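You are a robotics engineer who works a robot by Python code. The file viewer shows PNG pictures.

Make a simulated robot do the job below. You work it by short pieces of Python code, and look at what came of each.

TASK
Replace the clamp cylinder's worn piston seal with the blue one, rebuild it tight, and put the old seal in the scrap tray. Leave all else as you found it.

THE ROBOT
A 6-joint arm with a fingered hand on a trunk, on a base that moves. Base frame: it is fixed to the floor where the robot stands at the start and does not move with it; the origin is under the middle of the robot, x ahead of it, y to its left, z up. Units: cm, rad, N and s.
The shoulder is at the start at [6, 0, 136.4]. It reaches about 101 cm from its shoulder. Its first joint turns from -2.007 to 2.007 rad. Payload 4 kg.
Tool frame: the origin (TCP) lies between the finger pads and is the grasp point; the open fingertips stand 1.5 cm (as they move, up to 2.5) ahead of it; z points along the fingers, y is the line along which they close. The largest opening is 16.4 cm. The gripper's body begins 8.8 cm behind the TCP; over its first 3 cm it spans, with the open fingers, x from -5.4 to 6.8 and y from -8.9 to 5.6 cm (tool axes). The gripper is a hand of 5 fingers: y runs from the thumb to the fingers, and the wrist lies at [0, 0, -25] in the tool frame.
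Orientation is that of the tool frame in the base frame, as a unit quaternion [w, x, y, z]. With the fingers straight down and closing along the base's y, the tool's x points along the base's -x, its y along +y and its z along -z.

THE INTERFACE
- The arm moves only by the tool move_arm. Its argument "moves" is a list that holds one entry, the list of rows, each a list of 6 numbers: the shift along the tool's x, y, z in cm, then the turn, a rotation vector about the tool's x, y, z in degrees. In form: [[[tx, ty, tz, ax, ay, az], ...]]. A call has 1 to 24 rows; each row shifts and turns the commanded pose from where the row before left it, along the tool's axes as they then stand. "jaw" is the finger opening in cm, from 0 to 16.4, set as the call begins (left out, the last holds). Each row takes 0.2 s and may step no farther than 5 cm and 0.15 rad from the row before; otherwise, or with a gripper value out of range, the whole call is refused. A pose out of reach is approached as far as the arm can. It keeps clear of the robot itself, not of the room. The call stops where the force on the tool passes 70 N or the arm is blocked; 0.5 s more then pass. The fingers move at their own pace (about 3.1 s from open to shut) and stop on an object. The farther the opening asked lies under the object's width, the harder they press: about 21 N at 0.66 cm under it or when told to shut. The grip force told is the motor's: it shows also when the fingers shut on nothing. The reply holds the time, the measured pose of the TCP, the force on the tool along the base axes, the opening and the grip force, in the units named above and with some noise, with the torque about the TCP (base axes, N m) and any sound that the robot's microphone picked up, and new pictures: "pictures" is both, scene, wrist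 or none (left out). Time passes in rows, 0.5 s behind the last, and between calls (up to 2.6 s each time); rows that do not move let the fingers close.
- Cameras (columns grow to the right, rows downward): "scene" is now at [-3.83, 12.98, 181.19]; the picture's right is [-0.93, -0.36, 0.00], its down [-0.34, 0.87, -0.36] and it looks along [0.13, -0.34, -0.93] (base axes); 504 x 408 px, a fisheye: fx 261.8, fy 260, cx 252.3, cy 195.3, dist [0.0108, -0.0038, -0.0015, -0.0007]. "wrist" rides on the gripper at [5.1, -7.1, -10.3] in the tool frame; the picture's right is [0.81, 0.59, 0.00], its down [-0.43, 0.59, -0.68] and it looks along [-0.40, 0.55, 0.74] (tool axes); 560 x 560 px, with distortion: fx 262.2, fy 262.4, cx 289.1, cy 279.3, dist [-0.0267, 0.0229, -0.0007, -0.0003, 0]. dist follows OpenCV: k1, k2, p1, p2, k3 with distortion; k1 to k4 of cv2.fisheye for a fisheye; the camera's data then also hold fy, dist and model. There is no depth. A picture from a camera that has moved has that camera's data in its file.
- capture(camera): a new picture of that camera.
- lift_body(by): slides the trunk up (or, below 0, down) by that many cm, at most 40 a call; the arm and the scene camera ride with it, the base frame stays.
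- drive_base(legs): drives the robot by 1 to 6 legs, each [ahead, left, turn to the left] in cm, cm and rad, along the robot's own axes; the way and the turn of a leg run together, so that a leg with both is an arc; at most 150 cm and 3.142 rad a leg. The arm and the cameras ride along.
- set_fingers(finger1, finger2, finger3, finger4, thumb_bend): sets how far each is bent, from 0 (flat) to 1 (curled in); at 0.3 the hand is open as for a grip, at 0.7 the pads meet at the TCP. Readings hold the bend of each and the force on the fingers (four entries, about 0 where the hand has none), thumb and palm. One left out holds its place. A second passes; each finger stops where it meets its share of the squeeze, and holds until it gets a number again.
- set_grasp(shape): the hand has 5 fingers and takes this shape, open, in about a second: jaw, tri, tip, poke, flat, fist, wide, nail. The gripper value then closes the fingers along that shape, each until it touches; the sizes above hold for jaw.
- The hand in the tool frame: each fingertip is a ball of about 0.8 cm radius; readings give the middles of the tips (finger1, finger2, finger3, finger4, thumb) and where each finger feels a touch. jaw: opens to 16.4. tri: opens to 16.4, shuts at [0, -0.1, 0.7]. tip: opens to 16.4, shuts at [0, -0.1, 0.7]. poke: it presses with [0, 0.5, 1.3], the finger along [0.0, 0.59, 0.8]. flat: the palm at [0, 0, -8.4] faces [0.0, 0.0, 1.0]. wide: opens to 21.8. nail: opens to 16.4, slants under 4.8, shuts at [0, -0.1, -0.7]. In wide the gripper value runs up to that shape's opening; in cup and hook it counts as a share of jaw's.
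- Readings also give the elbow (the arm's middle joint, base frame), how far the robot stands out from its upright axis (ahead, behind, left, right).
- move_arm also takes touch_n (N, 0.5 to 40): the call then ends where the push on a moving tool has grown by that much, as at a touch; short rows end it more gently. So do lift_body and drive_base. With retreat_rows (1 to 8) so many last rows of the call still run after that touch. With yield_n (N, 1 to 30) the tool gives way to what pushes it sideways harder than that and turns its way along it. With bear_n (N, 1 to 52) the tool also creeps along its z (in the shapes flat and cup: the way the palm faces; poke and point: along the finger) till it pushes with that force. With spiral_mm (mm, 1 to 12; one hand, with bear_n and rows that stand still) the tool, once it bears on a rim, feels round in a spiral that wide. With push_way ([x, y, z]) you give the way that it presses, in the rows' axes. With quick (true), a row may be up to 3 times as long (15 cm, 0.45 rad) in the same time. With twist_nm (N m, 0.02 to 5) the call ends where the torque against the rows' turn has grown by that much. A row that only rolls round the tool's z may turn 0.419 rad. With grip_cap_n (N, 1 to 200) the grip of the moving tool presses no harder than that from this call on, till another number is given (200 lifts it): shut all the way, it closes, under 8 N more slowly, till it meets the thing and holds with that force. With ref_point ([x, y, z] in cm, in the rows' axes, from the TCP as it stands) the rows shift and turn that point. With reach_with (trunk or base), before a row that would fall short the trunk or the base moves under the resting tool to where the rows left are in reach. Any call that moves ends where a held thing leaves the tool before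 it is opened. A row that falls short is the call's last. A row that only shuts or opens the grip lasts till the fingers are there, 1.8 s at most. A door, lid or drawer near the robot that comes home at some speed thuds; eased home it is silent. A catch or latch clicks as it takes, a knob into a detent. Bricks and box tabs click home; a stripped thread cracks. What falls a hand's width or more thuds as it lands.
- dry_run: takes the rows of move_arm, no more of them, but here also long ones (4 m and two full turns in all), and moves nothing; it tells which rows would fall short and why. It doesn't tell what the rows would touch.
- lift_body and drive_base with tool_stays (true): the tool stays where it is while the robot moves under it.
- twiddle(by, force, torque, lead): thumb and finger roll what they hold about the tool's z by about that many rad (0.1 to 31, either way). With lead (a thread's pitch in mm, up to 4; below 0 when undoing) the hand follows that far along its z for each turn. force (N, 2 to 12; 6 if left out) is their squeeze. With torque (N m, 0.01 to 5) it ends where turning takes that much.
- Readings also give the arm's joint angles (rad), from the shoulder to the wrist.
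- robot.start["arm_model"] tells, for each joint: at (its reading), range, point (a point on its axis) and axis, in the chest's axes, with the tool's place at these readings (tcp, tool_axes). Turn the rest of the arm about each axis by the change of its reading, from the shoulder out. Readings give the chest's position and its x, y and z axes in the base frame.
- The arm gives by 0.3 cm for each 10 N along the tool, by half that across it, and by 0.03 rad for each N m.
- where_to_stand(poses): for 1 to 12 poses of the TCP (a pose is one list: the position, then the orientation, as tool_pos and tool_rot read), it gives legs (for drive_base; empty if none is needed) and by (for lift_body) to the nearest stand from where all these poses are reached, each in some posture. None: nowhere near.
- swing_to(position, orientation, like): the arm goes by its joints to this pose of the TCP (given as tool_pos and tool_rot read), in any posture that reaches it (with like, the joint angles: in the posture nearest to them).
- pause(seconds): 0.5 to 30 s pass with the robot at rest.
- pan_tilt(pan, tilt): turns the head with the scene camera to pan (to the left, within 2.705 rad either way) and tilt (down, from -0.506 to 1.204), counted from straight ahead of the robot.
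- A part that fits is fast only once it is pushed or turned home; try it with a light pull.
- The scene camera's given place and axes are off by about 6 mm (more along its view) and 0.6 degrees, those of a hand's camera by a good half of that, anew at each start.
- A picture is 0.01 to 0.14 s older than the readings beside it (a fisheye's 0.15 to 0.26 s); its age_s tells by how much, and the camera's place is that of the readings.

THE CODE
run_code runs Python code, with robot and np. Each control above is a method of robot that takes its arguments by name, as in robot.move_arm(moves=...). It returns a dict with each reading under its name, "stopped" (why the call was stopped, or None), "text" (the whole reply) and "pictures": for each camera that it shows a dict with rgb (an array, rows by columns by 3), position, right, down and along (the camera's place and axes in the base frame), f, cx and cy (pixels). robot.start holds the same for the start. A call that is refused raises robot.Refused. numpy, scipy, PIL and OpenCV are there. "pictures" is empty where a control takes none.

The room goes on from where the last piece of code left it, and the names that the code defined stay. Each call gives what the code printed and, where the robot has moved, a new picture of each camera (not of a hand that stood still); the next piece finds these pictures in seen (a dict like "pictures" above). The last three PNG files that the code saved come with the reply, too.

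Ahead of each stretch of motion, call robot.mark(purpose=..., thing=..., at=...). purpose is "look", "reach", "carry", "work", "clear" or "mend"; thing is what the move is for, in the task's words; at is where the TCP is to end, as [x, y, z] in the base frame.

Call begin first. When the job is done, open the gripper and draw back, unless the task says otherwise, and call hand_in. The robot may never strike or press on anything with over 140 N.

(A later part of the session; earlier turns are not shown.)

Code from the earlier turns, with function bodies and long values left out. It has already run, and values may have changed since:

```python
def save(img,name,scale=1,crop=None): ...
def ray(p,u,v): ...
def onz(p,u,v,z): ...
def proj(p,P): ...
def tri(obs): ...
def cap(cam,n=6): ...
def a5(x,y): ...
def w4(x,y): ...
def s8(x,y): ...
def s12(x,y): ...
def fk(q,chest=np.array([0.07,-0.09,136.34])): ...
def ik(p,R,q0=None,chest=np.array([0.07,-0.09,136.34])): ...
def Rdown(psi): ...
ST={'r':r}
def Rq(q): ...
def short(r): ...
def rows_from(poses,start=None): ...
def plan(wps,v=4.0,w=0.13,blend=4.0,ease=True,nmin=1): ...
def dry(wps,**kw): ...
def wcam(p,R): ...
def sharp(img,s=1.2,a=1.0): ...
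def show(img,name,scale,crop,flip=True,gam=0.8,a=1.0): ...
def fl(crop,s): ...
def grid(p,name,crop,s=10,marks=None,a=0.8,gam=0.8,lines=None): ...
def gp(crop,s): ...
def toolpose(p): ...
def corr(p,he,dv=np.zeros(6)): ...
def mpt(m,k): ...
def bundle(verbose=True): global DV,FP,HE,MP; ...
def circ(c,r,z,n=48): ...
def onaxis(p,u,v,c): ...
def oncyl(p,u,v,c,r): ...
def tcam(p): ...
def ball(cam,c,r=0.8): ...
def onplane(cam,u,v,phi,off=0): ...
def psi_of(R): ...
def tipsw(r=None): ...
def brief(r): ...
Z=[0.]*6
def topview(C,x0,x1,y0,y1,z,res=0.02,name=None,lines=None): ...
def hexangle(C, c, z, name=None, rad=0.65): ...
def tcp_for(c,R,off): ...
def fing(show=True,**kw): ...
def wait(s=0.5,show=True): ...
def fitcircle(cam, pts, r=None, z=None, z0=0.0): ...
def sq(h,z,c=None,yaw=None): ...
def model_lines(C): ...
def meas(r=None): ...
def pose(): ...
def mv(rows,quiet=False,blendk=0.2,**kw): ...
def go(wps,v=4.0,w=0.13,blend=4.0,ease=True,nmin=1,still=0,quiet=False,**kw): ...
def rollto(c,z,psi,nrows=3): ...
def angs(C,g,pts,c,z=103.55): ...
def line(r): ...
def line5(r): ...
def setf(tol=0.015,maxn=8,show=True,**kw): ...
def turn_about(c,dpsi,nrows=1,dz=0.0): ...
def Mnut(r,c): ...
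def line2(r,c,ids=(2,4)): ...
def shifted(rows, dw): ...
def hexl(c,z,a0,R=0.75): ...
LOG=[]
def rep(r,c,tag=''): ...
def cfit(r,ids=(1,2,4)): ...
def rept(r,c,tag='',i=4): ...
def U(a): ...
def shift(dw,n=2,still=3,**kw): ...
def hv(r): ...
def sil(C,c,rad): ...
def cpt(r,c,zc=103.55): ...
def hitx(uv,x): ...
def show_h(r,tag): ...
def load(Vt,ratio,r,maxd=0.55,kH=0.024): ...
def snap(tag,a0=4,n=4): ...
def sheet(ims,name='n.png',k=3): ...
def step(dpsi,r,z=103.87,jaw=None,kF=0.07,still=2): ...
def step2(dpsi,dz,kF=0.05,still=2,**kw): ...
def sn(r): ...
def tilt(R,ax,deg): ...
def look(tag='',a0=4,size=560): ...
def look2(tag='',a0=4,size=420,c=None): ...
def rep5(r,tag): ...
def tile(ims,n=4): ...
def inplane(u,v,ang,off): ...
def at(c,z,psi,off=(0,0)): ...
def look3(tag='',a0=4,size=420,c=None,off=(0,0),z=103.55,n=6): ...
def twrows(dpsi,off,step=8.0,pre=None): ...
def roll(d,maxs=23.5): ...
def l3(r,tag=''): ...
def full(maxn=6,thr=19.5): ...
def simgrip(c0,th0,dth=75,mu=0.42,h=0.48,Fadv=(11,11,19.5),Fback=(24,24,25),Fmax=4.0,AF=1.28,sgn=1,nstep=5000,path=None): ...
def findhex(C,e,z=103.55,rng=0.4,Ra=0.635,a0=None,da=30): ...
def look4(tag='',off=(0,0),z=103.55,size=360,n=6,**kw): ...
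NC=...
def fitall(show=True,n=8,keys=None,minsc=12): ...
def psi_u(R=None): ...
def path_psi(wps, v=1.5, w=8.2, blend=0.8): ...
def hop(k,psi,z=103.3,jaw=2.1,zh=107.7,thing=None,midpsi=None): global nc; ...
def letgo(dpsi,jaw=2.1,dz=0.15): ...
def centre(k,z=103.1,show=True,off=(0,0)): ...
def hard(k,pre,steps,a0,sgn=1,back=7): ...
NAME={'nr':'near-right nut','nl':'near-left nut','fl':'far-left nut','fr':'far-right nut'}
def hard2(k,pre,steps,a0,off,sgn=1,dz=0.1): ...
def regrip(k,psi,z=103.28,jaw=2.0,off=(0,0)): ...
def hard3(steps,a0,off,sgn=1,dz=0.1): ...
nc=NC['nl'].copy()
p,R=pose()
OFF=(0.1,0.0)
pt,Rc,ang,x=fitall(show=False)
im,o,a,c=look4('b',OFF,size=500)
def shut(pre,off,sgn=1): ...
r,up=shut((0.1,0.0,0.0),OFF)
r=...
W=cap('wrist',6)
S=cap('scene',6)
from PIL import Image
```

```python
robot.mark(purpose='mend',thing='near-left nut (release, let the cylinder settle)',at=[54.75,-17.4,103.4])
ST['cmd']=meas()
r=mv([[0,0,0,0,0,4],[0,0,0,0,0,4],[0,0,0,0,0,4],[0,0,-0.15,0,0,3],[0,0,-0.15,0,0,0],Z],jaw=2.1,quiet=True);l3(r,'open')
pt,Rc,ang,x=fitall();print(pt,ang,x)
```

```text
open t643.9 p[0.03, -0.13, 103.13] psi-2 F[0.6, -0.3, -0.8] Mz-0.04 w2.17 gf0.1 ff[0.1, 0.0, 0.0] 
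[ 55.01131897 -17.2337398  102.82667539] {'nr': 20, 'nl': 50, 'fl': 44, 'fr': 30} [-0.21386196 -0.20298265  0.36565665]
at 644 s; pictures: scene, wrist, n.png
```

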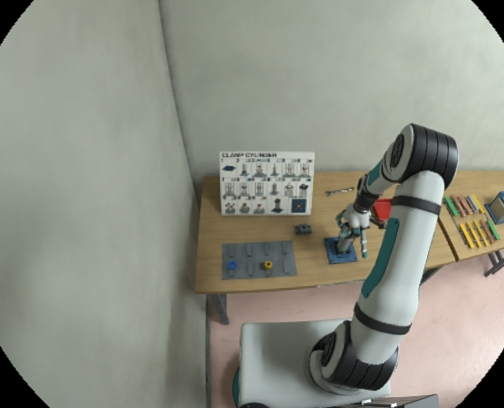

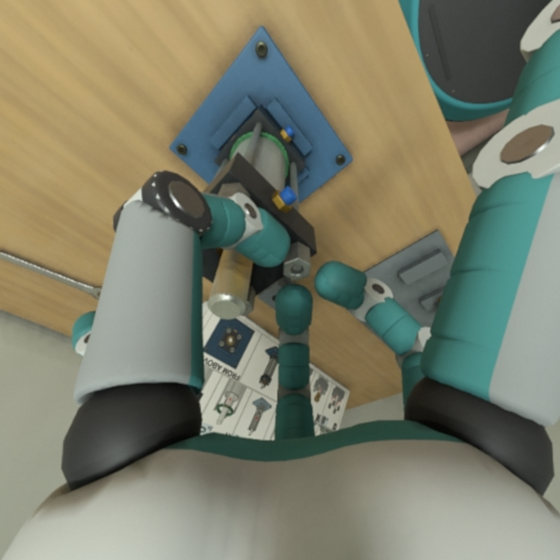

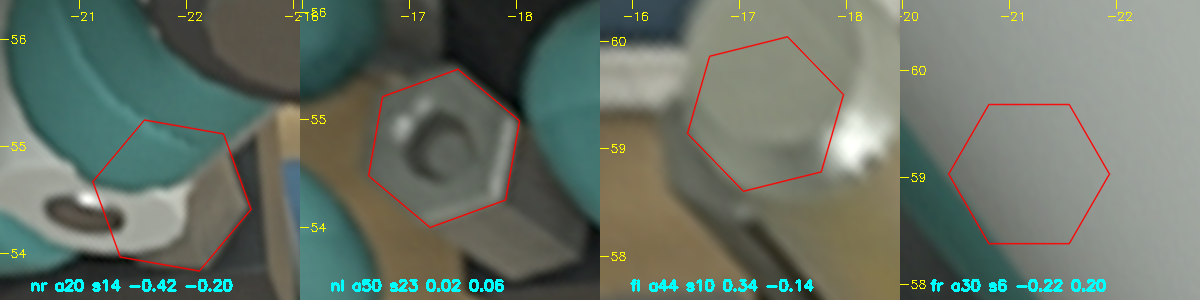

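```python
print(len(LOG))
out=[]
for tag,r in LOG:
    if r['time_s']<400: continue
    p,R=meas(r);k=min(NC,key=lambda k:np.linalg.norm(NC[k]-p[:2]))
    o=R.T@np.array([*(NC[k]-p[:2]),0])
    out.append("%.0f %s %s ps%.0f z%.2f o%.1f,%.1f M%.2f g%.0f w%.2f"%(r['time_s'],k,tag[:4],psi_of(R),p[2],o[0],o[1],r['moment'][2],r['grasp_force'],r['grip_width']))
print(len(out));print('\n'.join(out))
```

```text
261
134
400 nl tw ps12 z103.31 o0.1,-0.1 M-0.19 g21 w0.83
401 nl tw ps15 z103.32 o0.1,-0.1 M-0.25 g20 w0.82
405 nl back ps-56 z103.18 o0.1,-0.1 M0.00 g0 w1.98
407 nl grip ps-56 z103.17 o0.0,0.0 M0.01 g12 w0.93
408 nl grip ps-56 z103.18 o0.0,0.0 M-0.01 g19 w0.92
408 nl tw ps-28 z103.16 o-0.1,0.1 M-0.14 g21 w0.91
409 nl tw ps-14 z103.36 o-0.1,0.1 M-0.13 g21 w0.89
410 nl tw ps-0 z103.25 o0.1,-0.1 M-0.14 g21 w0.90
411 nl tw ps14 z103.27 o0.2,-0.1 M-0.18 g21 w0.93
412 nl bear ps17 z103.22 o0.2,-0.0 M0.11 g21 w0.91
415 nl back ps-62 z103.29 o-0.0,0.1 M-0.02 g0 w2.05
418 nl grip ps-62 z103.28 o-0.0,0.1 M-0.03 g16 w0.85
418 nl tw ps-42 z103.20 o0.0,-0.1 M-0.15 g21 w0.91
419 nl tw ps-32 z103.19 o0.0,-0.1 M-0.18 g21 w0.91
420 nl tw ps-16 z103.10 o0.1,-0.1 M-0.16 g21 w0.91
421 nl tw ps-0 z103.06 o0.3,-0.2 M-0.15 g21 w0.90
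422 nl open ps-8 z102.95 o0.1,0.0 M-0.01 g0 w1.35
425 fr down ps-95 z103.13 o0.0,0.1 M0.02 g0 w2.14
428 fr grip ps-95 z103.18 o-0.1,-0.0 M-0.01 g21 w0.81
429 fr tw ps-71 z103.12 o0.2,-0.3 M-0.07 g21 w0.80
430 fr tw ps-57 z103.18 o0.1,-0.0 M-0.15 g21 w0.84
430 fr tw ps-41 z103.06 o0.3,-0.0 M-0.14 g21 w0.79
431 fr tw ps-23 z103.08 o0.4,0.0 M-0.13 g21 w0.79
433 fr open ps-23 z102.99 o-0.4,-0.2 M0.05 g0 w2.60
438 nr down ps178 z103.31 o-0.1,0.1 M0.01 g0 w2.12
440 nr grip ps178 z103.17 o-0.0,0.0 M-0.02 g5 w0.79
442 nr tw ps-154 z103.17 o0.0,-0.0 M-0.04 g12 w0.87
443 nr tw ps-138 z103.19 o-0.0,-0.0 M-0.17 g20 w0.84
444 nr tw ps-124 z103.25 o-0.1,-0.0 M-0.12 g21 w0.83
444 nr tw ps-112 z103.25 o-0.0,-0.0 M-0.10 g21 w0.83
447 nr back ps176 z102.89 o0.0,-0.1 M0.03 g0 w1.69
450 nr grip ps176 z102.84 o0.0,-0.0 M0.00 g21 w0.82
451 nr tw ps-112 z102.91 o0.1,-0.1 M-0.03 g21 w0.76
454 nr back ps176 z103.20 o-0.1,-0.1 M0.12 g0 w1.70
455 nr grip ps176 z103.02 o0.0,-0.0 M-0.02 g21 w0.00
457 nr tw ps-112 z103.05 o0.0,0.0 M0.02 g21 w0.00
459 nr ease ps-112 z103.02 o1.6,-0.5 M0.00 g21 w0.00
461 nr over ps-140 z104.66 o0.2,0.1 M0.00 g0 w2.03
464 nl down ps-50 z103.15 o0.1,0.2 M0.00 g0 w2.49
468 nl grip ps-50 z103.26 o0.1,0.4 M0.01 g21 w0.69
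469 nl tw ps-34 z103.23 o0.1,0.5 M-0.09 g21 w0.66
470 nl tw ps-22 z103.36 o0.1,0.6 M-0.07 g21 w0.66
471 nl tw ps-10 z103.34 o0.2,0.4 M-0.11 g21 w0.65
474 nl open ps-13 z103.21 o0.3,0.5 M-0.02 g0 w2.15
475 nl back ps-62 z103.26 o0.2,0.0 M0.02 g0 w2.13
478 nl grip ps-62 z103.30 o0.2,-0.2 M0.01 g21 w0.62
479 nl tw ps-44 z103.29 o0.2,-0.2 M-0.13 g21 w0.56
480 nl tw ps-35 z103.29 o0.3,-0.2 M-0.13 g21 w0.60
481 nl tw ps-26 z103.35 o0.4,-0.2 M-0.08 g21 w0.59
482 nl tw ps-14 z103.39 o0.1,-0.1 M0.04 g0 w0.00
483 nl up ps-35 z107.37 o-0.1,-0.3 M-0.02 g0 w2.09
486 nl roll ps100 z107.28 o0.1,0.1 M-0.01 g0 w2.09
487 nl down ps86 z103.11 o-0.0,0.0 M0.01 g0 w2.09
490 nl grip ps86 z103.12 o-0.0,0.0 M-0.05 g21 w0.71
492 nl tw ps130 z103.32 o-0.0,0.2 M-0.09 g21 w0.67
493 nl tw ps141 z103.41 o0.0,0.1 M-0.26 g21 w0.61
494 nl tw ps151 z103.42 o0.1,-0.0 M-0.20 g22 w0.66
494 nl tw ps159 z103.29 o0.1,0.1 M-0.10 g21 w0.66
498 nl back ps88 z103.05 o-0.1,0.1 M0.01 g0 w2.05
504 nl grip ps88 z103.24 o-0.0,-0.0 M0.02 g5 w0.92
505 nl tw ps124 z103.32 o-0.1,0.1 M-0.05 g12 w0.87
506 nl tw ps140 z103.38 o-0.0,0.1 M-0.07 g21 w0.79
508 nl tw ps158 z103.39 o0.0,0.1 M-0.18 g21 w0.72
510 nl open ps146 z103.38 o-0.1,0.1 M-0.01 g0 w2.07
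512 fr at f ps122 z103.13 o-0.2,-0.1 M0.00 g0 w2.09
516 fr grip ps122 z103.06 o0.0,0.0 M0.00 g5 w0.98
517 fr tw ps166 z103.08 o0.0,0.1 M-0.01 g9 w1.01
518 fr tw ps178 z103.11 o0.0,0.1 M-0.10 g18 w1.00
519 fr tw ps-173 z103.19 o-0.1,0.1 M-0.11 g21 w0.97
520 fr tw ps-164 z103.25 o-0.1,-0.1 M-0.12 g21 w0.95
524 fr back ps126 z103.06 o0.1,-0.1 M0.02 g0 w2.07
527 fr shut ps120 z103.08 o0.0,-0.0 M0.03 g21 w0.86
527 fr grip ps120 z103.08 o0.0,-0.0 M0.03 g21 w0.86
529 fr tw ps165 z103.25 o0.0,0.0 M-0.04 g21 w0.82
530 fr tw ps177 z103.26 o0.1,0.0 M-0.20 g21 w0.81
531 fr tw ps-174 z103.21 o0.1,0.0 M-0.11 g21 w0.81
532 fr tw ps-166 z103.29 o0.1,-0.1 M-0.36 g21 w0.69
533 fr open ps-180 z103.23 o0.1,0.1 M0.02 g0 w2.34
534 fr mid ps161 z103.70 o-0.1,0.1 M0.05 g0 w2.30
536 fr back ps126 z103.16 o0.1,0.1 M0.02 g0 w2.12
539 fr shut ps120 z103.27 o-0.0,-0.1 M0.07 g21 w0.68
539 fr grip ps120 z103.27 o-0.0,-0.1 M0.07 g21 w0.68
540 fr tw ps169 z103.45 o-0.1,0.0 M-0.01 g21 w0.56
542 fr f1 ps169 z103.46 o-0.1,0.0 M-0.07 g26 w4.54
542 fr f1 ps169 z103.44 o-0.0,0.0 M-0.13 g24 w2.85
543 fr f1 ps169 z103.44 o-0.0,0.0 M-0.10 g10 w0.96
544 fr f1 ps169 z103.27 o-0.2,0.0 M-0.06 g0 w1.13
546 fr up ps-180 z108.56 o-0.3,0.6 M-0.02 g0 w0.84
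549 fl over ps-148 z108.11 o0.4,0.1 M-0.02 g0 w8.13
552 fl down ps-147 z103.17 o0.2,0.0 M0.02 g0 w7.91
562 fl agai ps-147 z103.17 o0.2,0.1 M0.01 g0 w2.86
563 fl agai ps-147 z103.17 o0.2,0.1 M-0.03 g0 w2.18
566 fl grip ps-143 z103.18 o0.3,0.0 M-0.02 g21 w0.58
567 fl tw ps-119 z103.17 o0.3,0.1 M-0.08 g22 w0.58
568 fl tw ps-111 z103.17 o0.3,0.1 M-0.16 g21 w0.58
569 fl tw ps-103 z103.29 o0.3,0.2 M-0.18 g21 w0.55
570 fl tw ps-91 z103.26 o0.3,0.1 M-0.08 g21 w0.55
574 fl back ps-147 z103.13 o0.1,0.0 M0.00 g0 w2.10
578 fl grip ps-143 z103.25 o-0.1,0.1 M-0.04 g21 w0.93
579 fl tw ps-111 z103.24 o0.0,0.1 M-0.01 g21 w0.92
581 fl tw ps-77 z103.25 o0.0,0.1 M-0.02 g21 w0.92
583 fl open ps-87 z103.29 o-0.0,0.1 M-0.01 g0 w2.14
585 fr down ps-98 z103.11 o0.2,0.1 M-0.04 g0 w2.14
589 fr grip ps-94 z103.28 o0.2,0.2 M-0.04 g21 w0.81
590 fr tw ps-73 z103.18 o0.2,-0.0 M-0.05 g20 w0.78
591 fr tw ps-66 z103.26 o0.3,-0.0 M-0.13 g21 w0.71
592 fr tw ps-59 z103.26 o0.4,-0.0 M-0.19 g21 w0.77
593 fr tw ps-49 z103.19 o0.4,-0.1 M-0.16 g21 w0.79
596 fr back ps-100 z103.21 o0.2,0.2 M0.01 g0 w2.08
601 fr grip ps-96 z103.18 o0.1,0.2 M-0.03 g6 w0.80
603 fr up ps-100 z103.17 o0.1,0.1 M-0.01 g20 w0.73
603 fr grip ps-100 z103.17 o0.1,0.1 M-0.01 g20 w0.73
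604 fr tw ps-67 z103.34 o0.1,-0.0 M-0.12 g21 w0.76
605 fr tw ps-61 z103.34 o0.1,-0.0 M-0.20 g21 w0.80
606 fr tw ps-55 z103.27 o0.1,0.1 M-0.21 g21 w0.81
607 fr tw ps-47 z103.30 o0.1,-0.1 M0.02 g21 w0.79
609 fr open ps-51 z103.12 o0.2,0.0 M-0.01 g0 w2.02
612 nl down ps-58 z102.96 o-0.0,0.2 M0.02 g0 w2.02
616 nl grip ps-53 z103.23 o0.1,0.0 M-0.03 g21 w0.72
617 nl tw ps-26 z103.08 o0.2,-0.1 M-0.07 g22 w0.68
618 nl tw ps-14 z103.07 o0.3,-0.0 M-0.20 g21 w0.72
619 nl tw ps-0 z103.12 o0.2,0.1 M-0.17 g20 w0.71
620 nl tw ps12 z103.19 o0.3,0.1 M-0.10 g21 w0.70
624 nl back ps-58 z103.20 o-0.0,0.1 M0.00 g0 w2.01
628 nl grip ps-54 z103.22 o-0.0,-0.0 M-0.01 g21 w0.76
629 nl tw ps-19 z103.36 o0.1,-0.1 M-0.12 g21 w0.78
631 nl tw ps-6 z103.39 o0.2,-0.0 M-0.17 g21 w0.72
632 nl tw ps5 z103.38 o0.1,-0.0 M-0.04 g21 w0.67
633 nl tw ps5 z103.35 o-0.2,-0.1 M0.02 g21 w0.00
635 nl ease ps5 z103.85 o-0.0,-0.7 M0.01 g21 w0.00
637 nl back ps-58 z103.08 o0.4,0.1 M-0.03 g0 w1.93
640 nl grip ps-55 z103.10 o0.2,0.0 M-0.01 g21 w0.88
641 nl tw ps13 z103.13 o0.3,0.1 M-0.23 g21 w0.75
644 nl open ps-2 z103.13 o0.0,0.1 M-0.04 g0 w2.17
at 644 s; pictures: none, as the robot has not moved
```

```python
nc=NC['nl'].copy()
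robot.mark(purpose='reach',thing='near-left nut',at=[float(nc[0]),float(nc[1]),103.2])
p,R=meas();ST['cmd']=(p,R)
r=go([at(nc,103.45,-12),at(nc,103.45,-48),at(nc,103.22,-60)],v=0.5,w=0.147,blend=0.05,ease=False,quiet=True,still=1);l3(r,'back')
pt,Rc,ang,x=fitall();print(pt,ang,x)
im,o,a,c=look4('b');print(o,a,c)
```

```text
back t645.8 p[0.07, 0.11, 103.24] psi-60 F[-0.1, -0.2, -0.1] Mz-0.01 w2.12 gf0.0 ff[0.0, 0.0, 0.0] 
[ 54.69599807 -17.28453772 103.36080562] {'nr': 28, 'nl': 46, 'fl': 12, 'fr': 0} [ 0.13627275  0.01011499 -0.07364352]
[-0.03663036 -0.13659508] 48 [ 54.73227082 -17.37442272]
at 646 s; pictures: scene, wrist, n.png
```

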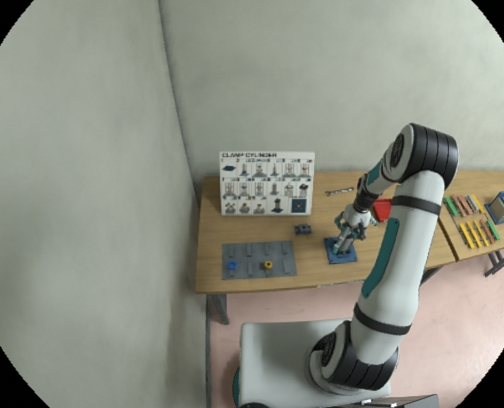

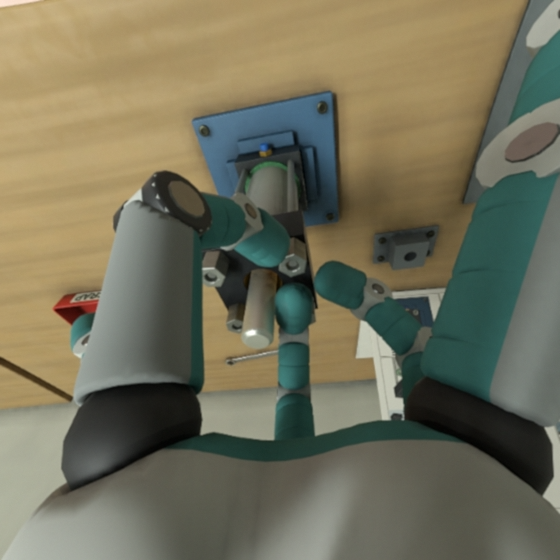

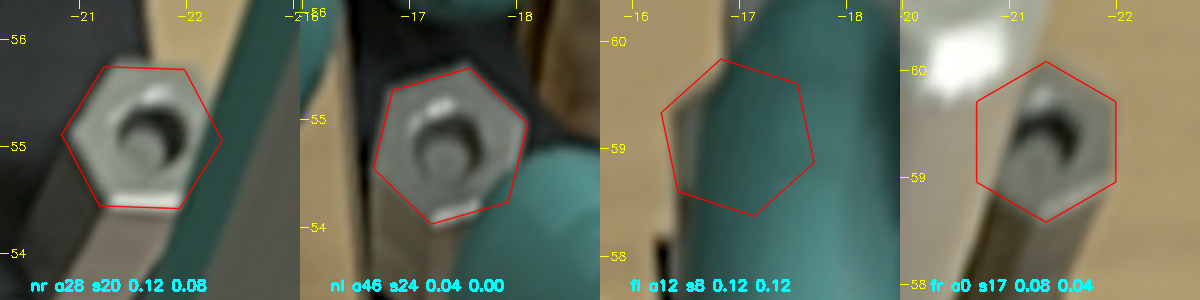

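```python
robot.mark(purpose='work',thing='near-left nut (undo)',at=[float(nc[0]),float(nc[1]),103.2])
off=(0.03,0.0)
r,up=shut([-0.04,-0.1,0.10],off)
if r['grasp_force']>15 and r['grip_width']>0.6:
    r=mv(twrows(40,off,7.1,pre=[0,0,0.08+up]),quiet=True);rep5(r,'tw');ims=[look3('tw',a0=47,off=off)]
    r=mv(twrows(12,off,3.1),quiet=True);rep5(r,'tw');ims.append(look3('tw',a0=47,off=off))
    sheet(ims,k=2)
```

```text
grip t648.7 p[0.02, -0.06, 103.34] psi-57 F[-2.2, 0.7, 1.8] Mz-0.01 w0.88 gf20.0 ff[9.5, 8.6, 16.6] 
tw t650.3 p[0.15, -0.04, 103.25] psi-17.2 F[-0.4, -0.4, 3.2] M[0.0, 0.01, -0.09] Mn -0.091 ff[14.0, 9.9, 18.0] r[1.24, 1.33, 1.22] a[94.0, 19.0, -101.0] z[103.94, 104.08, 104.1] tool[[0.61, 1.15, -0.69], [-0.93, 0.78, -0.82], [0.02, -1.22, -0.85]] 
    gf 21.6 w 0.89 touch r,z [None, (0.84, 103.25), (0.61, 103.35), None, (0.79, 103.33)]
tw t651.3 p[0.15, -0.03, 103.28] psi-5.4 F[2.3, 0.1, 2.2] M[-0.02, 0.04, -0.19] Mn -0.189 ff[15.1, 12.4, 18.6] r[1.33, 1.32, 1.25] a[113.0, 30.0, -90.0] z[103.94, 104.11, 104.12] tool[[0.78, 1.19, -0.66], [-0.93, 0.78, -0.82], [0.02, -1.22, -0.85]] 
    gf 21.5 w 0.88 touch r,z [None, (0.86, 103.34), (0.67, 103.35), None, (0.73, 103.4)]
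at 651 s; pictures: scene, wrist, n.png
```

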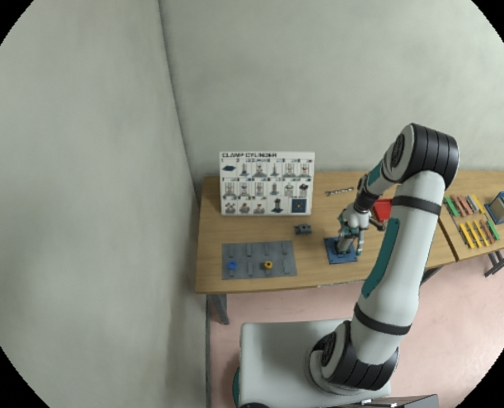

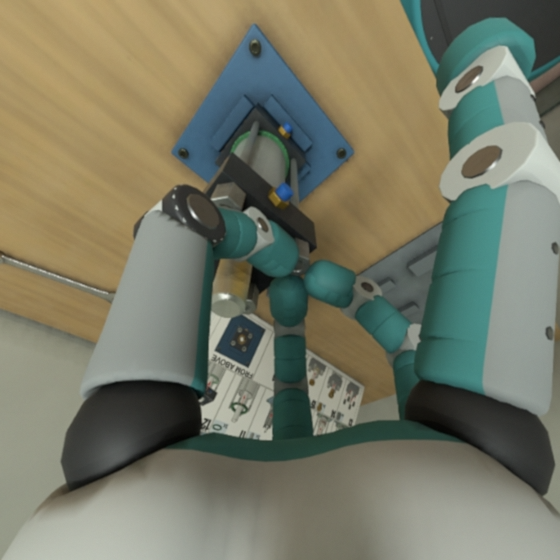

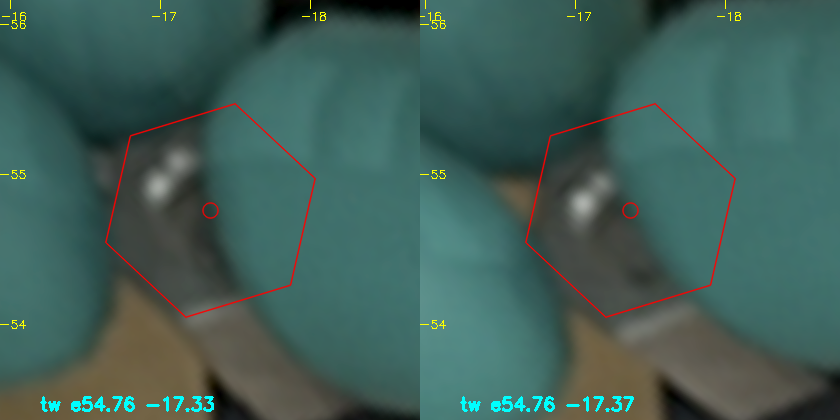

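```python
ims=[]
for a in (9,9):
    r=mv(twrows(a,off,3.1),quiet=True);rad,zz,F=rep5(r,'tw');ims.append(look3('tw',a0=47,off=off))
    if r['stopped'] or r['grip_width']<0.5 or np.hypot(*F[:2])>5 or r['grasp_force']<15 or rad[0]>1.6: break
sheet(ims,k=2)
```

```text
tw t652.3 p[0.08, -0.09, 103.35] psi3.9 F[-0.1, -1.0, 4.7] M[0.01, -0.02, -0.12] Mn -0.121 ff[12.1, 12.1, 20.2] r[1.23, 1.24, 1.32] a[139.0, 67.0, -84.0] z[104.04, 104.11, 104.2] tool[[0.95, 0.96, -0.69], [-0.5, 1.2, -0.76], [0.02, -1.22, -0.85]] 
    gf 21.6 w 0.88 touch r,z [None, (0.8, 103.46), (0.67, 103.48), None, (0.75, 103.48)]
tw t653.2 p[0.04, -0.1, 103.36] psi13.0 F[-0.9, -0.1, 5.2] M[-0.04, 0.0, -0.04] Mn -0.041 ff[11.8, 13.2, 20.5] r[1.09, 1.14, 1.33] a[147.0, 72.0, -77.0] z[104.07, 104.02, 104.21] tool[[0.77, 0.89, -0.72], [-0.57, 1.09, -0.65], [0.02, -1.22, -0.85]] 
    gf 21.0 w 0.85 touch r,z [None, (0.83, 103.47), (0.8, 103.43), None, (0.67, 103.51)]
at 653 s; pictures: scene, wrist, n.png
```

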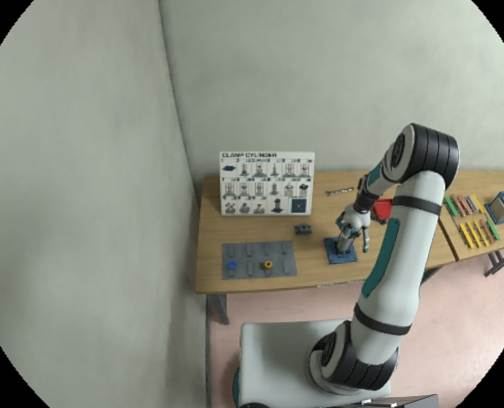

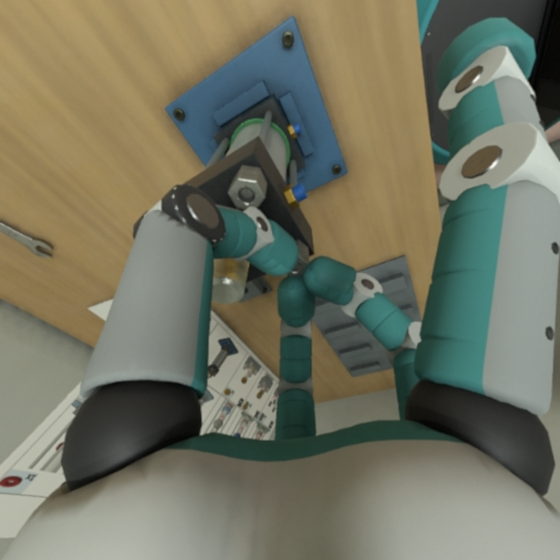

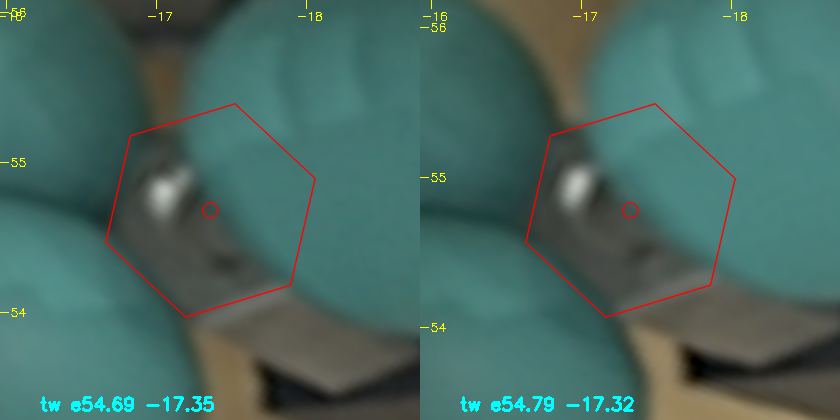

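```python
RNG={('nl','B'):(-62,14),('nl','A'):(-274,-202),('fr','A'):(-100,-21),('fr','B'):(-241,-164),('fl','B'):(-150,-76),('fl','A'):(-8,52),('nr','A'):(-186,-113),('nr','B'):(28,53)}
ANG={'nl':53.,'fr':59.,'fl':122.,'nr':148.}
def lat(r):
    t=np.array(r['fingertips']);return [round(float(np.degrees(np.arctan2(t[i,1],t[i,0]))-b)) for i,b in((1,54),(2,126))]
def st1(r,tag):
    p,R=meas(r);o=R.T@np.array([*(nc-p[:2]),0]);t=np.array(r['fingertips']);LOG.append((tag,r));F=R.T@np.array(r['force'])
    print(f"  {tag} t{r['time_s']:.0f} ps{psi_u():.0f} z{p[2]:.2f} M{r['moment'][2]:.2f} Ft{F.round(1).tolist()} w{r['grip_width']} gf{r['grasp_force']} ff{[r['finger forces'][i] for i in(1,2,4)]} lag{lat(r)} r{np.hypot(t[[1,2,4],0],t[[1,2,4],1]).round(2).tolist()} {r['stopped'] or ''}")
def nutang(k,off=(0,0),n=8,da=20):
    im,o,a,c=look4(k,off=off,n=n,a0=ANG[k]%60,da=da,rng=0.35)
    d=(a-ANG[k]+30)%60-30;ANG[k]+=d;return im,o,d
def flush(k,rg,sgn=1,runup=28):
    lo,hi=RNG[k,rg];f=ANG[k]%60+np.arange(-6,3)*60
    return float(f[f-runup>=lo-3].min()) if sgn>0 else float(f[f+runup<=hi+3].max())
def back(k,psi,z,off,jaw=2.0):
    ST['cmd']=meas();p,R=pose();p0=psi_u();s=np.sign(psi-p0)
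    r=mv([Z,[0,0,0,0,0,-s*2],[0,0,-max(103.45-p[2],0.1),0,0,-s*2]],jaw=jaw,quiet=True)
    r=go([at(NC[k],max(z,103.45),p0+(psi-p0)*0.7,off),at(NC[k],z,psi,off)],v=0.5,w=0.147,blend=0.05,ease=False,quiet=True);return r
def stroke(k,rg,o,off=(0.1,0),z=103.15,sgn=1,step=3.1,chunk=6,dz=0.05,ims=None):
    lo,hi=RNG[k,rg];p,R=meas();end=hi if sgn>0 else lo
    f=ANG[k]%60+np.arange(-6,3)*60;ps=psi_u();f=float(f[(f-ps)*sgn>15][0 if sgn>0 else -1])
    robot.mark(purpose='work',thing=NAME[k]+(' (undo)' if sgn>0 else ' (tighten)'),at=[float(nc[0]),float(nc[1]),z])
    pre=np.clip([o[0]-off[0],o[1]-off[1],p[2]-z],-0.25,0.25)
    r=mv([list(pre)+[0,0,0]]+[Z]*4+twrows(sgn*3,off,1.6)+[Z]*5,jaw=0.0,quiet=True);up=0
    if r['grasp_force']<9: r=mv([[0,0,-0.06,0,0,-sgn*1.5]]*2+[Z]*6,quiet=True);up=0.12
    r=full(2,17);st1(r,'grip');print('  flush',f)
    if r['grasp_force']<12 or r['grip_width']<0.55: return r
    r=mv(twrows(f-sgn*2-psi_u(),off,7.1,pre=[0,0,dz+up]),quiet=True);st1(r,'run');pk=0
    while (end-psi_u())*sgn>2:
        t=np.array(r['fingertips']);m=-sgn*r['moment'][2];pk=max(pk,m)
        if r['stopped'] or r['grip_width']<0.5 or np.hypot(*r['force'][:2])>8 or r['grasp_force']<15 or np.hypot(t[[1,2],0],t[[1,2],1]).max()>1.75: break
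        lg=lat(r)
        if (psi_u()-f)*sgn>6 and m<pk-0.04 and sgn*(lg[0]+lg[1])<-4 and pk>0.12: break
        r=mv(twrows(sgn*min(chunk,(end-psi_u())*sgn),off,step),quiet=True);st1(r,'tw')
        if ims is not None: ims.append(look3('tw',a0=ANG[k],off=off,size=360))
    return r
robot.mark(purpose='reach',thing='near-left nut',at=[float(nc[0]),float(nc[1]),103.15])
off=(0.1,0)
r=back('nl',-42,103.15,off);st1(r,'back');im,o,d=nutang('nl',off);print(ANG,o,d);ims=[im]
r=stroke('nl','B',o,off,z=103.12,ims=ims);sheet(ims,k=4)
```

```text
back t657 ps-42 z103.18 M0.07 Ft[1.0, 0.5, -1.9] w2.01 gf0.0 ff[0.1, 2.9, 0.0] lag[0, -5] r[1.77, 1.72, 1.82] 
{'nl': 45.0, 'fr': 59.0, 'fl': 122.0, 'nr': 148.0} [ 0.06373475 -0.12916986] -8.0
  grip t660 ps-39 z103.09 M-0.06 Ft[2.5, 2.2, -5.3] w0.95 gf21.0 ff[13.9, 11.0, 17.7] lag[5, 2] r[1.3, 1.06, 1.25] 
  flush -15.0
  run t661 ps-17 z103.10 M-0.10 Ft[0.5, 2.2, -4.0] w0.94 gf20.8 ff[16.2, 10.9, 16.6] lag[11, 12] r[1.28, 1.16, 1.25] 
  tw t662 ps-11 z103.00 M-0.14 Ft[0.2, 2.0, -4.9] w0.9 gf20.6 ff[16.3, 11.0, 16.3] lag[13, 11] r[1.44, 1.17, 1.25] 
  tw t663 ps-5 z103.01 M-0.15 Ft[-0.8, 1.9, -4.7] w0.95 gf21.0 ff[15.7, 13.9, 17.8] lag[11, -7] r[1.37, 1.21, 1.25] 
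  tw t663 ps1 z103.20 M-0.14 Ft[-0.5, 2.5, -3.8] w0.96 gf21.3 ff[14.8, 14.0, 17.6] lag[11, -7] r[1.37, 1.21, 1.25] 
  tw t664 ps7 z103.23 M-0.15 Ft[1.3, -0.8, -4.7] w0.95 gf21.4 ff[14.5, 13.8, 19.4] lag[2, -10] r[1.3, 1.29, 1.25] 
  tw t665 ps13 z103.22 M-0.08 Ft[1.8, -0.2, -8.0] w0.96 gf20.9 ff[15.4, 13.4, 19.7] lag[1, -10] r[1.21, 1.29, 1.25]
at 665 s; pictures: scene, wrist, n.png
```

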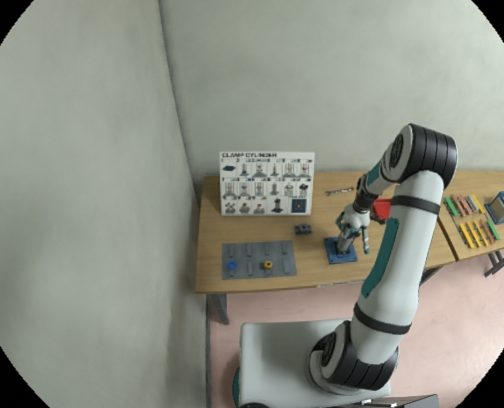

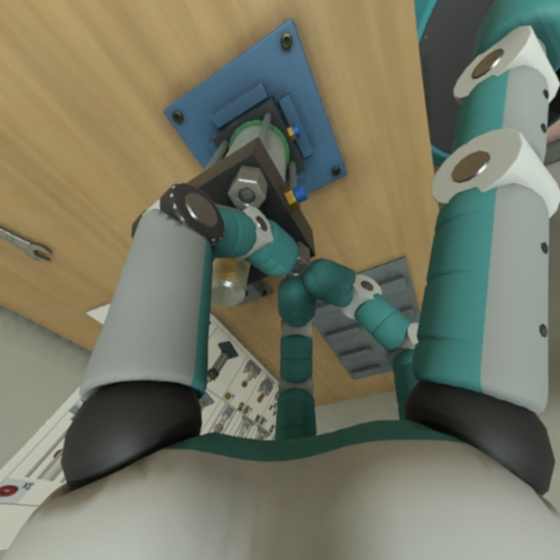

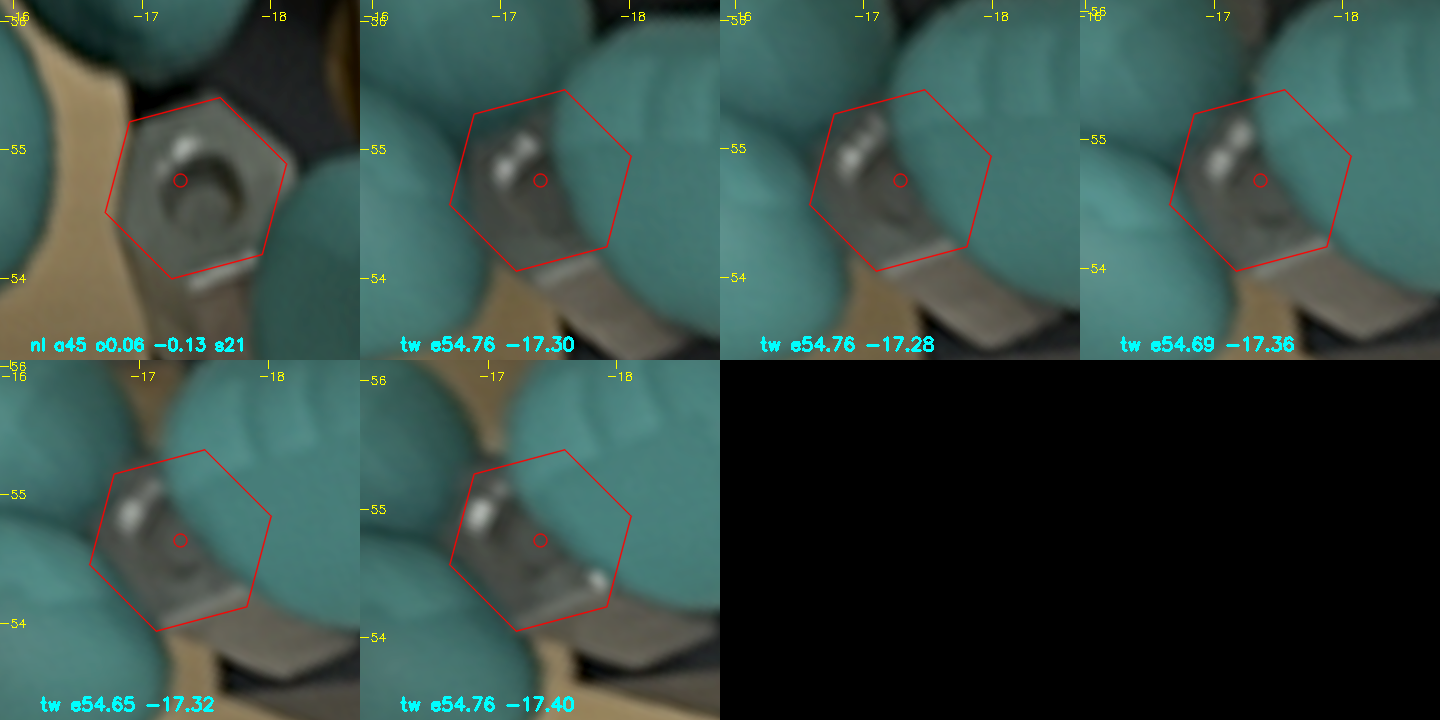

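```python
import importlib
for m in ('numba','mujoco','torch','jax','cffi','Cython'):
    print(m,importlib.util.find_spec(m) is not None)
import os;print(os.cpu_count())
for tag,r in LOG:
    if int(r['time_s']) in (400,401,492,493,494,529,530,531,567,568,569,604,605,606,607,617,618,619,650,651,652,661,662,663):
        t=np.array(r['fingertips']);T=r.get('touch')
        print(r['time_s'],'M',r['moment'][2],'w',r['grip_width'],'b',[r['bend'][i] for i in(1,2,4)],'ff',[r['finger forces'][i] for i in(1,2,4)],'tips',t[[1,2,4]].tolist(),'d',[None if T[i] is None else (np.array(T[i])-t[i]).round(2).tolist() for i in(1,2,4)])
```

```text
numba False
mujoco True
torch False
jax False
cffi False
Cython False
2
400.0 M -0.19 w 0.83 b [0.73, 0.74, 0.62] ff [21.2, 10.9, 23.7] tips [[0.5, 1.21, -0.63], [-0.7, 0.75, -0.68], [-0.05, -1.19, -0.82]] d [[0.01, -0.57, 0.54], [0.6, -0.02, 0.51], [0.15, 0.51, 0.75]]
400.7 M -0.25 w 0.82 b [0.73, 0.74, 0.62] ff [22.8, 10.2, 25.2] tips [[0.5, 1.21, -0.63], [-0.7, 0.75, -0.68], [-0.05, -1.19, -0.82]] d [[-0.05, -0.67, 0.46], [0.51, 0.02, 0.42], [0.06, 0.4, 0.75]]
492.6 M -0.26 w 0.61 b [0.73, 0.73, 0.62] ff [20.1, 12.3, 23.4] tips [[0.46, 1.29, -0.63], [-1.0, 0.66, -0.71], [-0.05, -1.09, -0.77]] d [[0.0, -0.62, 0.68], [0.7, -0.12, 0.94], [0.0, 0.4, 0.63]]
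493.6 M -0.2 w 0.66 b [0.73, 0.73, 0.62] ff [22.3, 12.8, 23.1] tips [[0.49, 1.27, -0.6], [-0.86, 0.82, -0.74], [-0.05, -1.09, -0.77]] d [[0.01, -0.67, 0.73], [0.66, -0.21, 0.79], [0.18, 0.35, 0.64]]
494.5 M -0.1 w 0.66 b [0.73, 0.73, 0.63] ff [12.6, 14.3, 19.9] tips [[1.24, 0.6, -0.69], [-0.37, 1.16, -0.75], [-0.05, -1.09, -0.77]] d [[-0.41, -0.04, 0.7], [-0.05, -0.48, 0.78], [-0.09, 0.5, 0.73]]
529.6 M -0.2 w 0.81 b [0.73, 0.74, 0.62] ff [17.4, 11.1, 22.2] tips [[0.33, 1.24, -0.68], [-1.0, 0.68, -0.8], [-0.01, -1.22, -0.83]] d [[0.08, -0.45, 0.75], [0.7, -0.09, 0.68], [-0.14, 0.5, 0.69]]
530.6 M -0.11 w 0.81 b [0.73, 0.75, 0.62] ff [19.6, 10.6, 20.7] tips [[0.42, 1.4, -0.68], [-0.7, 0.72, -0.86], [-0.01, -1.22, -0.83]] d [[0.06, -0.68, 0.66], [0.66, -0.16, 0.63], [0.33, 0.56, 0.76]]
531.7 M -0.36 w 0.69 b [0.73, 0.78, 0.63] ff [20.1, 0.0, 33.3] tips [[0.64, 1.22, -0.85], [-0.22, 0.26, -1.33], [-0.04, -1.12, -0.71]] d [[-0.05, -0.66, 0.69], None, [0.08, -0.14, 0.2]]
567.3 M -0.08 w 0.58 b [0.73, 0.74, 0.63] ff [16.3, 10.0, 18.6] tips [[0.5, 1.35, -0.7], [-0.78, 0.64, -0.72], [0.03, -0.98, -0.7]] d [[0.11, -0.6, 0.65], [0.66, -0.14, 0.62], [0.39, 0.42, 0.58]]
567.9 M -0.16 w 0.58 b [0.73, 0.74, 0.63] ff [17.1, 10.9, 21.0] tips [[0.45, 1.42, -0.76], [-0.78, 0.64, -0.72], [-0.01, -0.91, -0.83]] d [[0.03, -0.7, 0.72], [0.52, -0.16, 0.68], [0.04, 0.27, 0.7]]
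568.8 M -0.18 w 0.55 b [0.72, 0.74, 0.63] ff [18.3, 11.0, 20.9] tips [[0.45, 1.42, -0.76], [-0.67, 0.6, -0.68], [-0.05, -1.06, -0.68]] d [[0.09, -0.55, 0.87], [0.57, -0.07, 0.66], [0.18, 0.41, 0.58]]
569.9 M -0.08 w 0.55 b [0.72, 0.75, 0.63] ff [20.4, 10.1, 21.1] tips [[0.76, 1.33, -0.56], [-0.53, 0.73, -0.76], [-0.05, -1.06, -0.68]] d [[0.01, -0.63, 0.66], [0.72, -0.11, 0.7], [0.54, 0.42, 0.65]]
604.3 M -0.12 w 0.76 b [0.73, 0.73, 0.63] ff [15.9, 10.9, 22.3] tips [[0.54, 1.27, -0.71], [-1.1, 0.79, -0.81], [0.01, -1.06, -0.88]] d [[-0.04, -0.54, 0.67], [0.63, -0.25, 0.71], [0.18, 0.45, 0.64]]
605.0 M -0.2 w 0.8 b [0.73, 0.74, 0.63] ff [16.5, 12.5, 23.1] tips [[0.54, 1.27, -0.71], [-1.1, 0.79, -0.81], [0.01, -1.06, -0.88]] d [[-0.11, -0.48, 0.71], [0.75, -0.21, 0.71], [-0.26, 0.44, 0.83]]
605.9 M -0.21 w 0.81 b [0.72, 0.73, 0.63] ff [19.2, 12.7, 23.4] tips [[0.54, 1.27, -0.71], [-1.1, 0.79, -0.81], [0.01, -1.06, -0.88]] d [[-0.14, -0.45, 0.72], [0.72, -0.21, 0.63], [-0.07, 0.53, 0.7]]
606.8 M 0.02 w 0.79 b [0.72, 0.74, 0.63] ff [18.3, 9.6, 22.1] tips [[1.09, 1.12, -0.75], [-0.29, 1.27, -0.8], [0.01, -1.11, -0.66]] d [[-0.62, -0.32, 0.63], [0.13, -0.59, 0.64], [0.03, 0.54, 0.71]]
617.8 M -0.2 w 0.72 b [0.72, 0.74, 0.63] ff [17.4, 10.4, 21.0] tips [[0.65, 1.34, -0.67], [-0.78, 0.67, -0.82], [0.05, -1.11, -0.71]] d [[-0.03, -0.63, 0.66], [0.56, -0.07, 0.73], [-0.07, 0.52, 0.63]]
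618.9 M -0.17 w 0.71 b [0.72, 0.74, 0.63] ff [20.0, 11.2, 19.5] tips [[0.72, 1.32, -0.55], [-0.77, 0.78, -0.79], [0.05, -1.11, -0.71]] d [[-0.13, -0.55, 0.58], [0.62, -0.14, 0.74], [0.01, 0.5, 0.6]]
619.9 M -0.1 w 0.7 b [0.73, 0.74, 0.63] ff [21.6, 7.6, 21.5] tips [[0.97, 0.94, -0.76], [-0.26, 1.28, -0.8], [0.05, -1.11, -0.71]] d [[-0.19, -0.42, 0.59], [0.36, -0.42, 0.42], [0.17, 0.44, 0.68]]
650.3 M -0.09 w 0.89 b [0.73, 0.74, 0.62] ff [14.0, 9.9, 18.0] tips [[0.61, 1.15, -0.69], [-0.93, 0.78, -0.82], [0.02, -1.22, -0.85]] d [[-0.08, -0.5, 0.69], [0.79, -0.19, 0.72], [0.32, 0.51, 0.77]]
651.3 M -0.19 w 0.88 b [0.73, 0.74, 0.62] ff [15.1, 12.4, 18.6] tips [[0.78, 1.19, -0.66], [-0.93, 0.78, -0.82], [0.02, -1.22, -0.85]] d [[-0.26, -0.5, 0.6], [0.69, -0.15, 0.75], [-0.21, 0.52, 0.73]]
652.3 M -0.12 w 0.88 b [0.73, 0.73, 0.62] ff [12.1, 12.1, 20.2] tips [[0.95, 0.96, -0.69], [-0.5, 1.2, -0.76], [0.02, -1.22, -0.85]] d [[-0.66, -0.21, 0.58], [0.06, -0.69, 0.63], [-0.15, 0.48, 0.72]]
661.2 M -0.1 w 0.94 b [0.73, 0.74, 0.62] ff [16.2, 10.9, 16.6] tips [[0.55, 1.16, -0.71], [-0.86, 0.78, -0.74], [0.0, -1.25, -0.82]] d [[0.0, -0.53, 0.61], [0.58, -0.22, 0.61], [0.28, 0.58, 0.67]]
662.0 M -0.14 w 0.9 b [0.73, 0.74, 0.62] ff [16.3, 11.0, 16.3] tips [[0.56, 1.33, -0.76], [-0.85, 0.8, -0.75], [0.0, -1.25, -0.82]] d [[0.1, -0.72, 0.78], [0.65, -0.18, 0.64], [0.28, 0.49, 0.65]]
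662.8 M -0.15 w 0.95 b [0.73, 0.74, 0.62] ff [15.7, 13.9, 17.8] tips [[0.59, 1.24, -0.67], [-0.59, 1.06, -0.74], [0.0, -1.25, -0.82]] d [[-0.24, -0.56, 0.41], [0.44, -0.37, 0.43], [-0.04, 0.56, 0.49]]
663.4 M -0.14 w 0.96 b [0.73, 0.74, 0.62] ff [14.8, 14.0, 17.6] tips [[0.59, 1.24, -0.67], [-0.59, 1.06, -0.74], [0.0, -1.25, -0.82]] d [[-0.21, -0.54, 0.51], [0.25, -0.37, 0.43], [-0.11, 0.6, 0.57]]
at 665 s; pictures: none, as the robot has not moved
```

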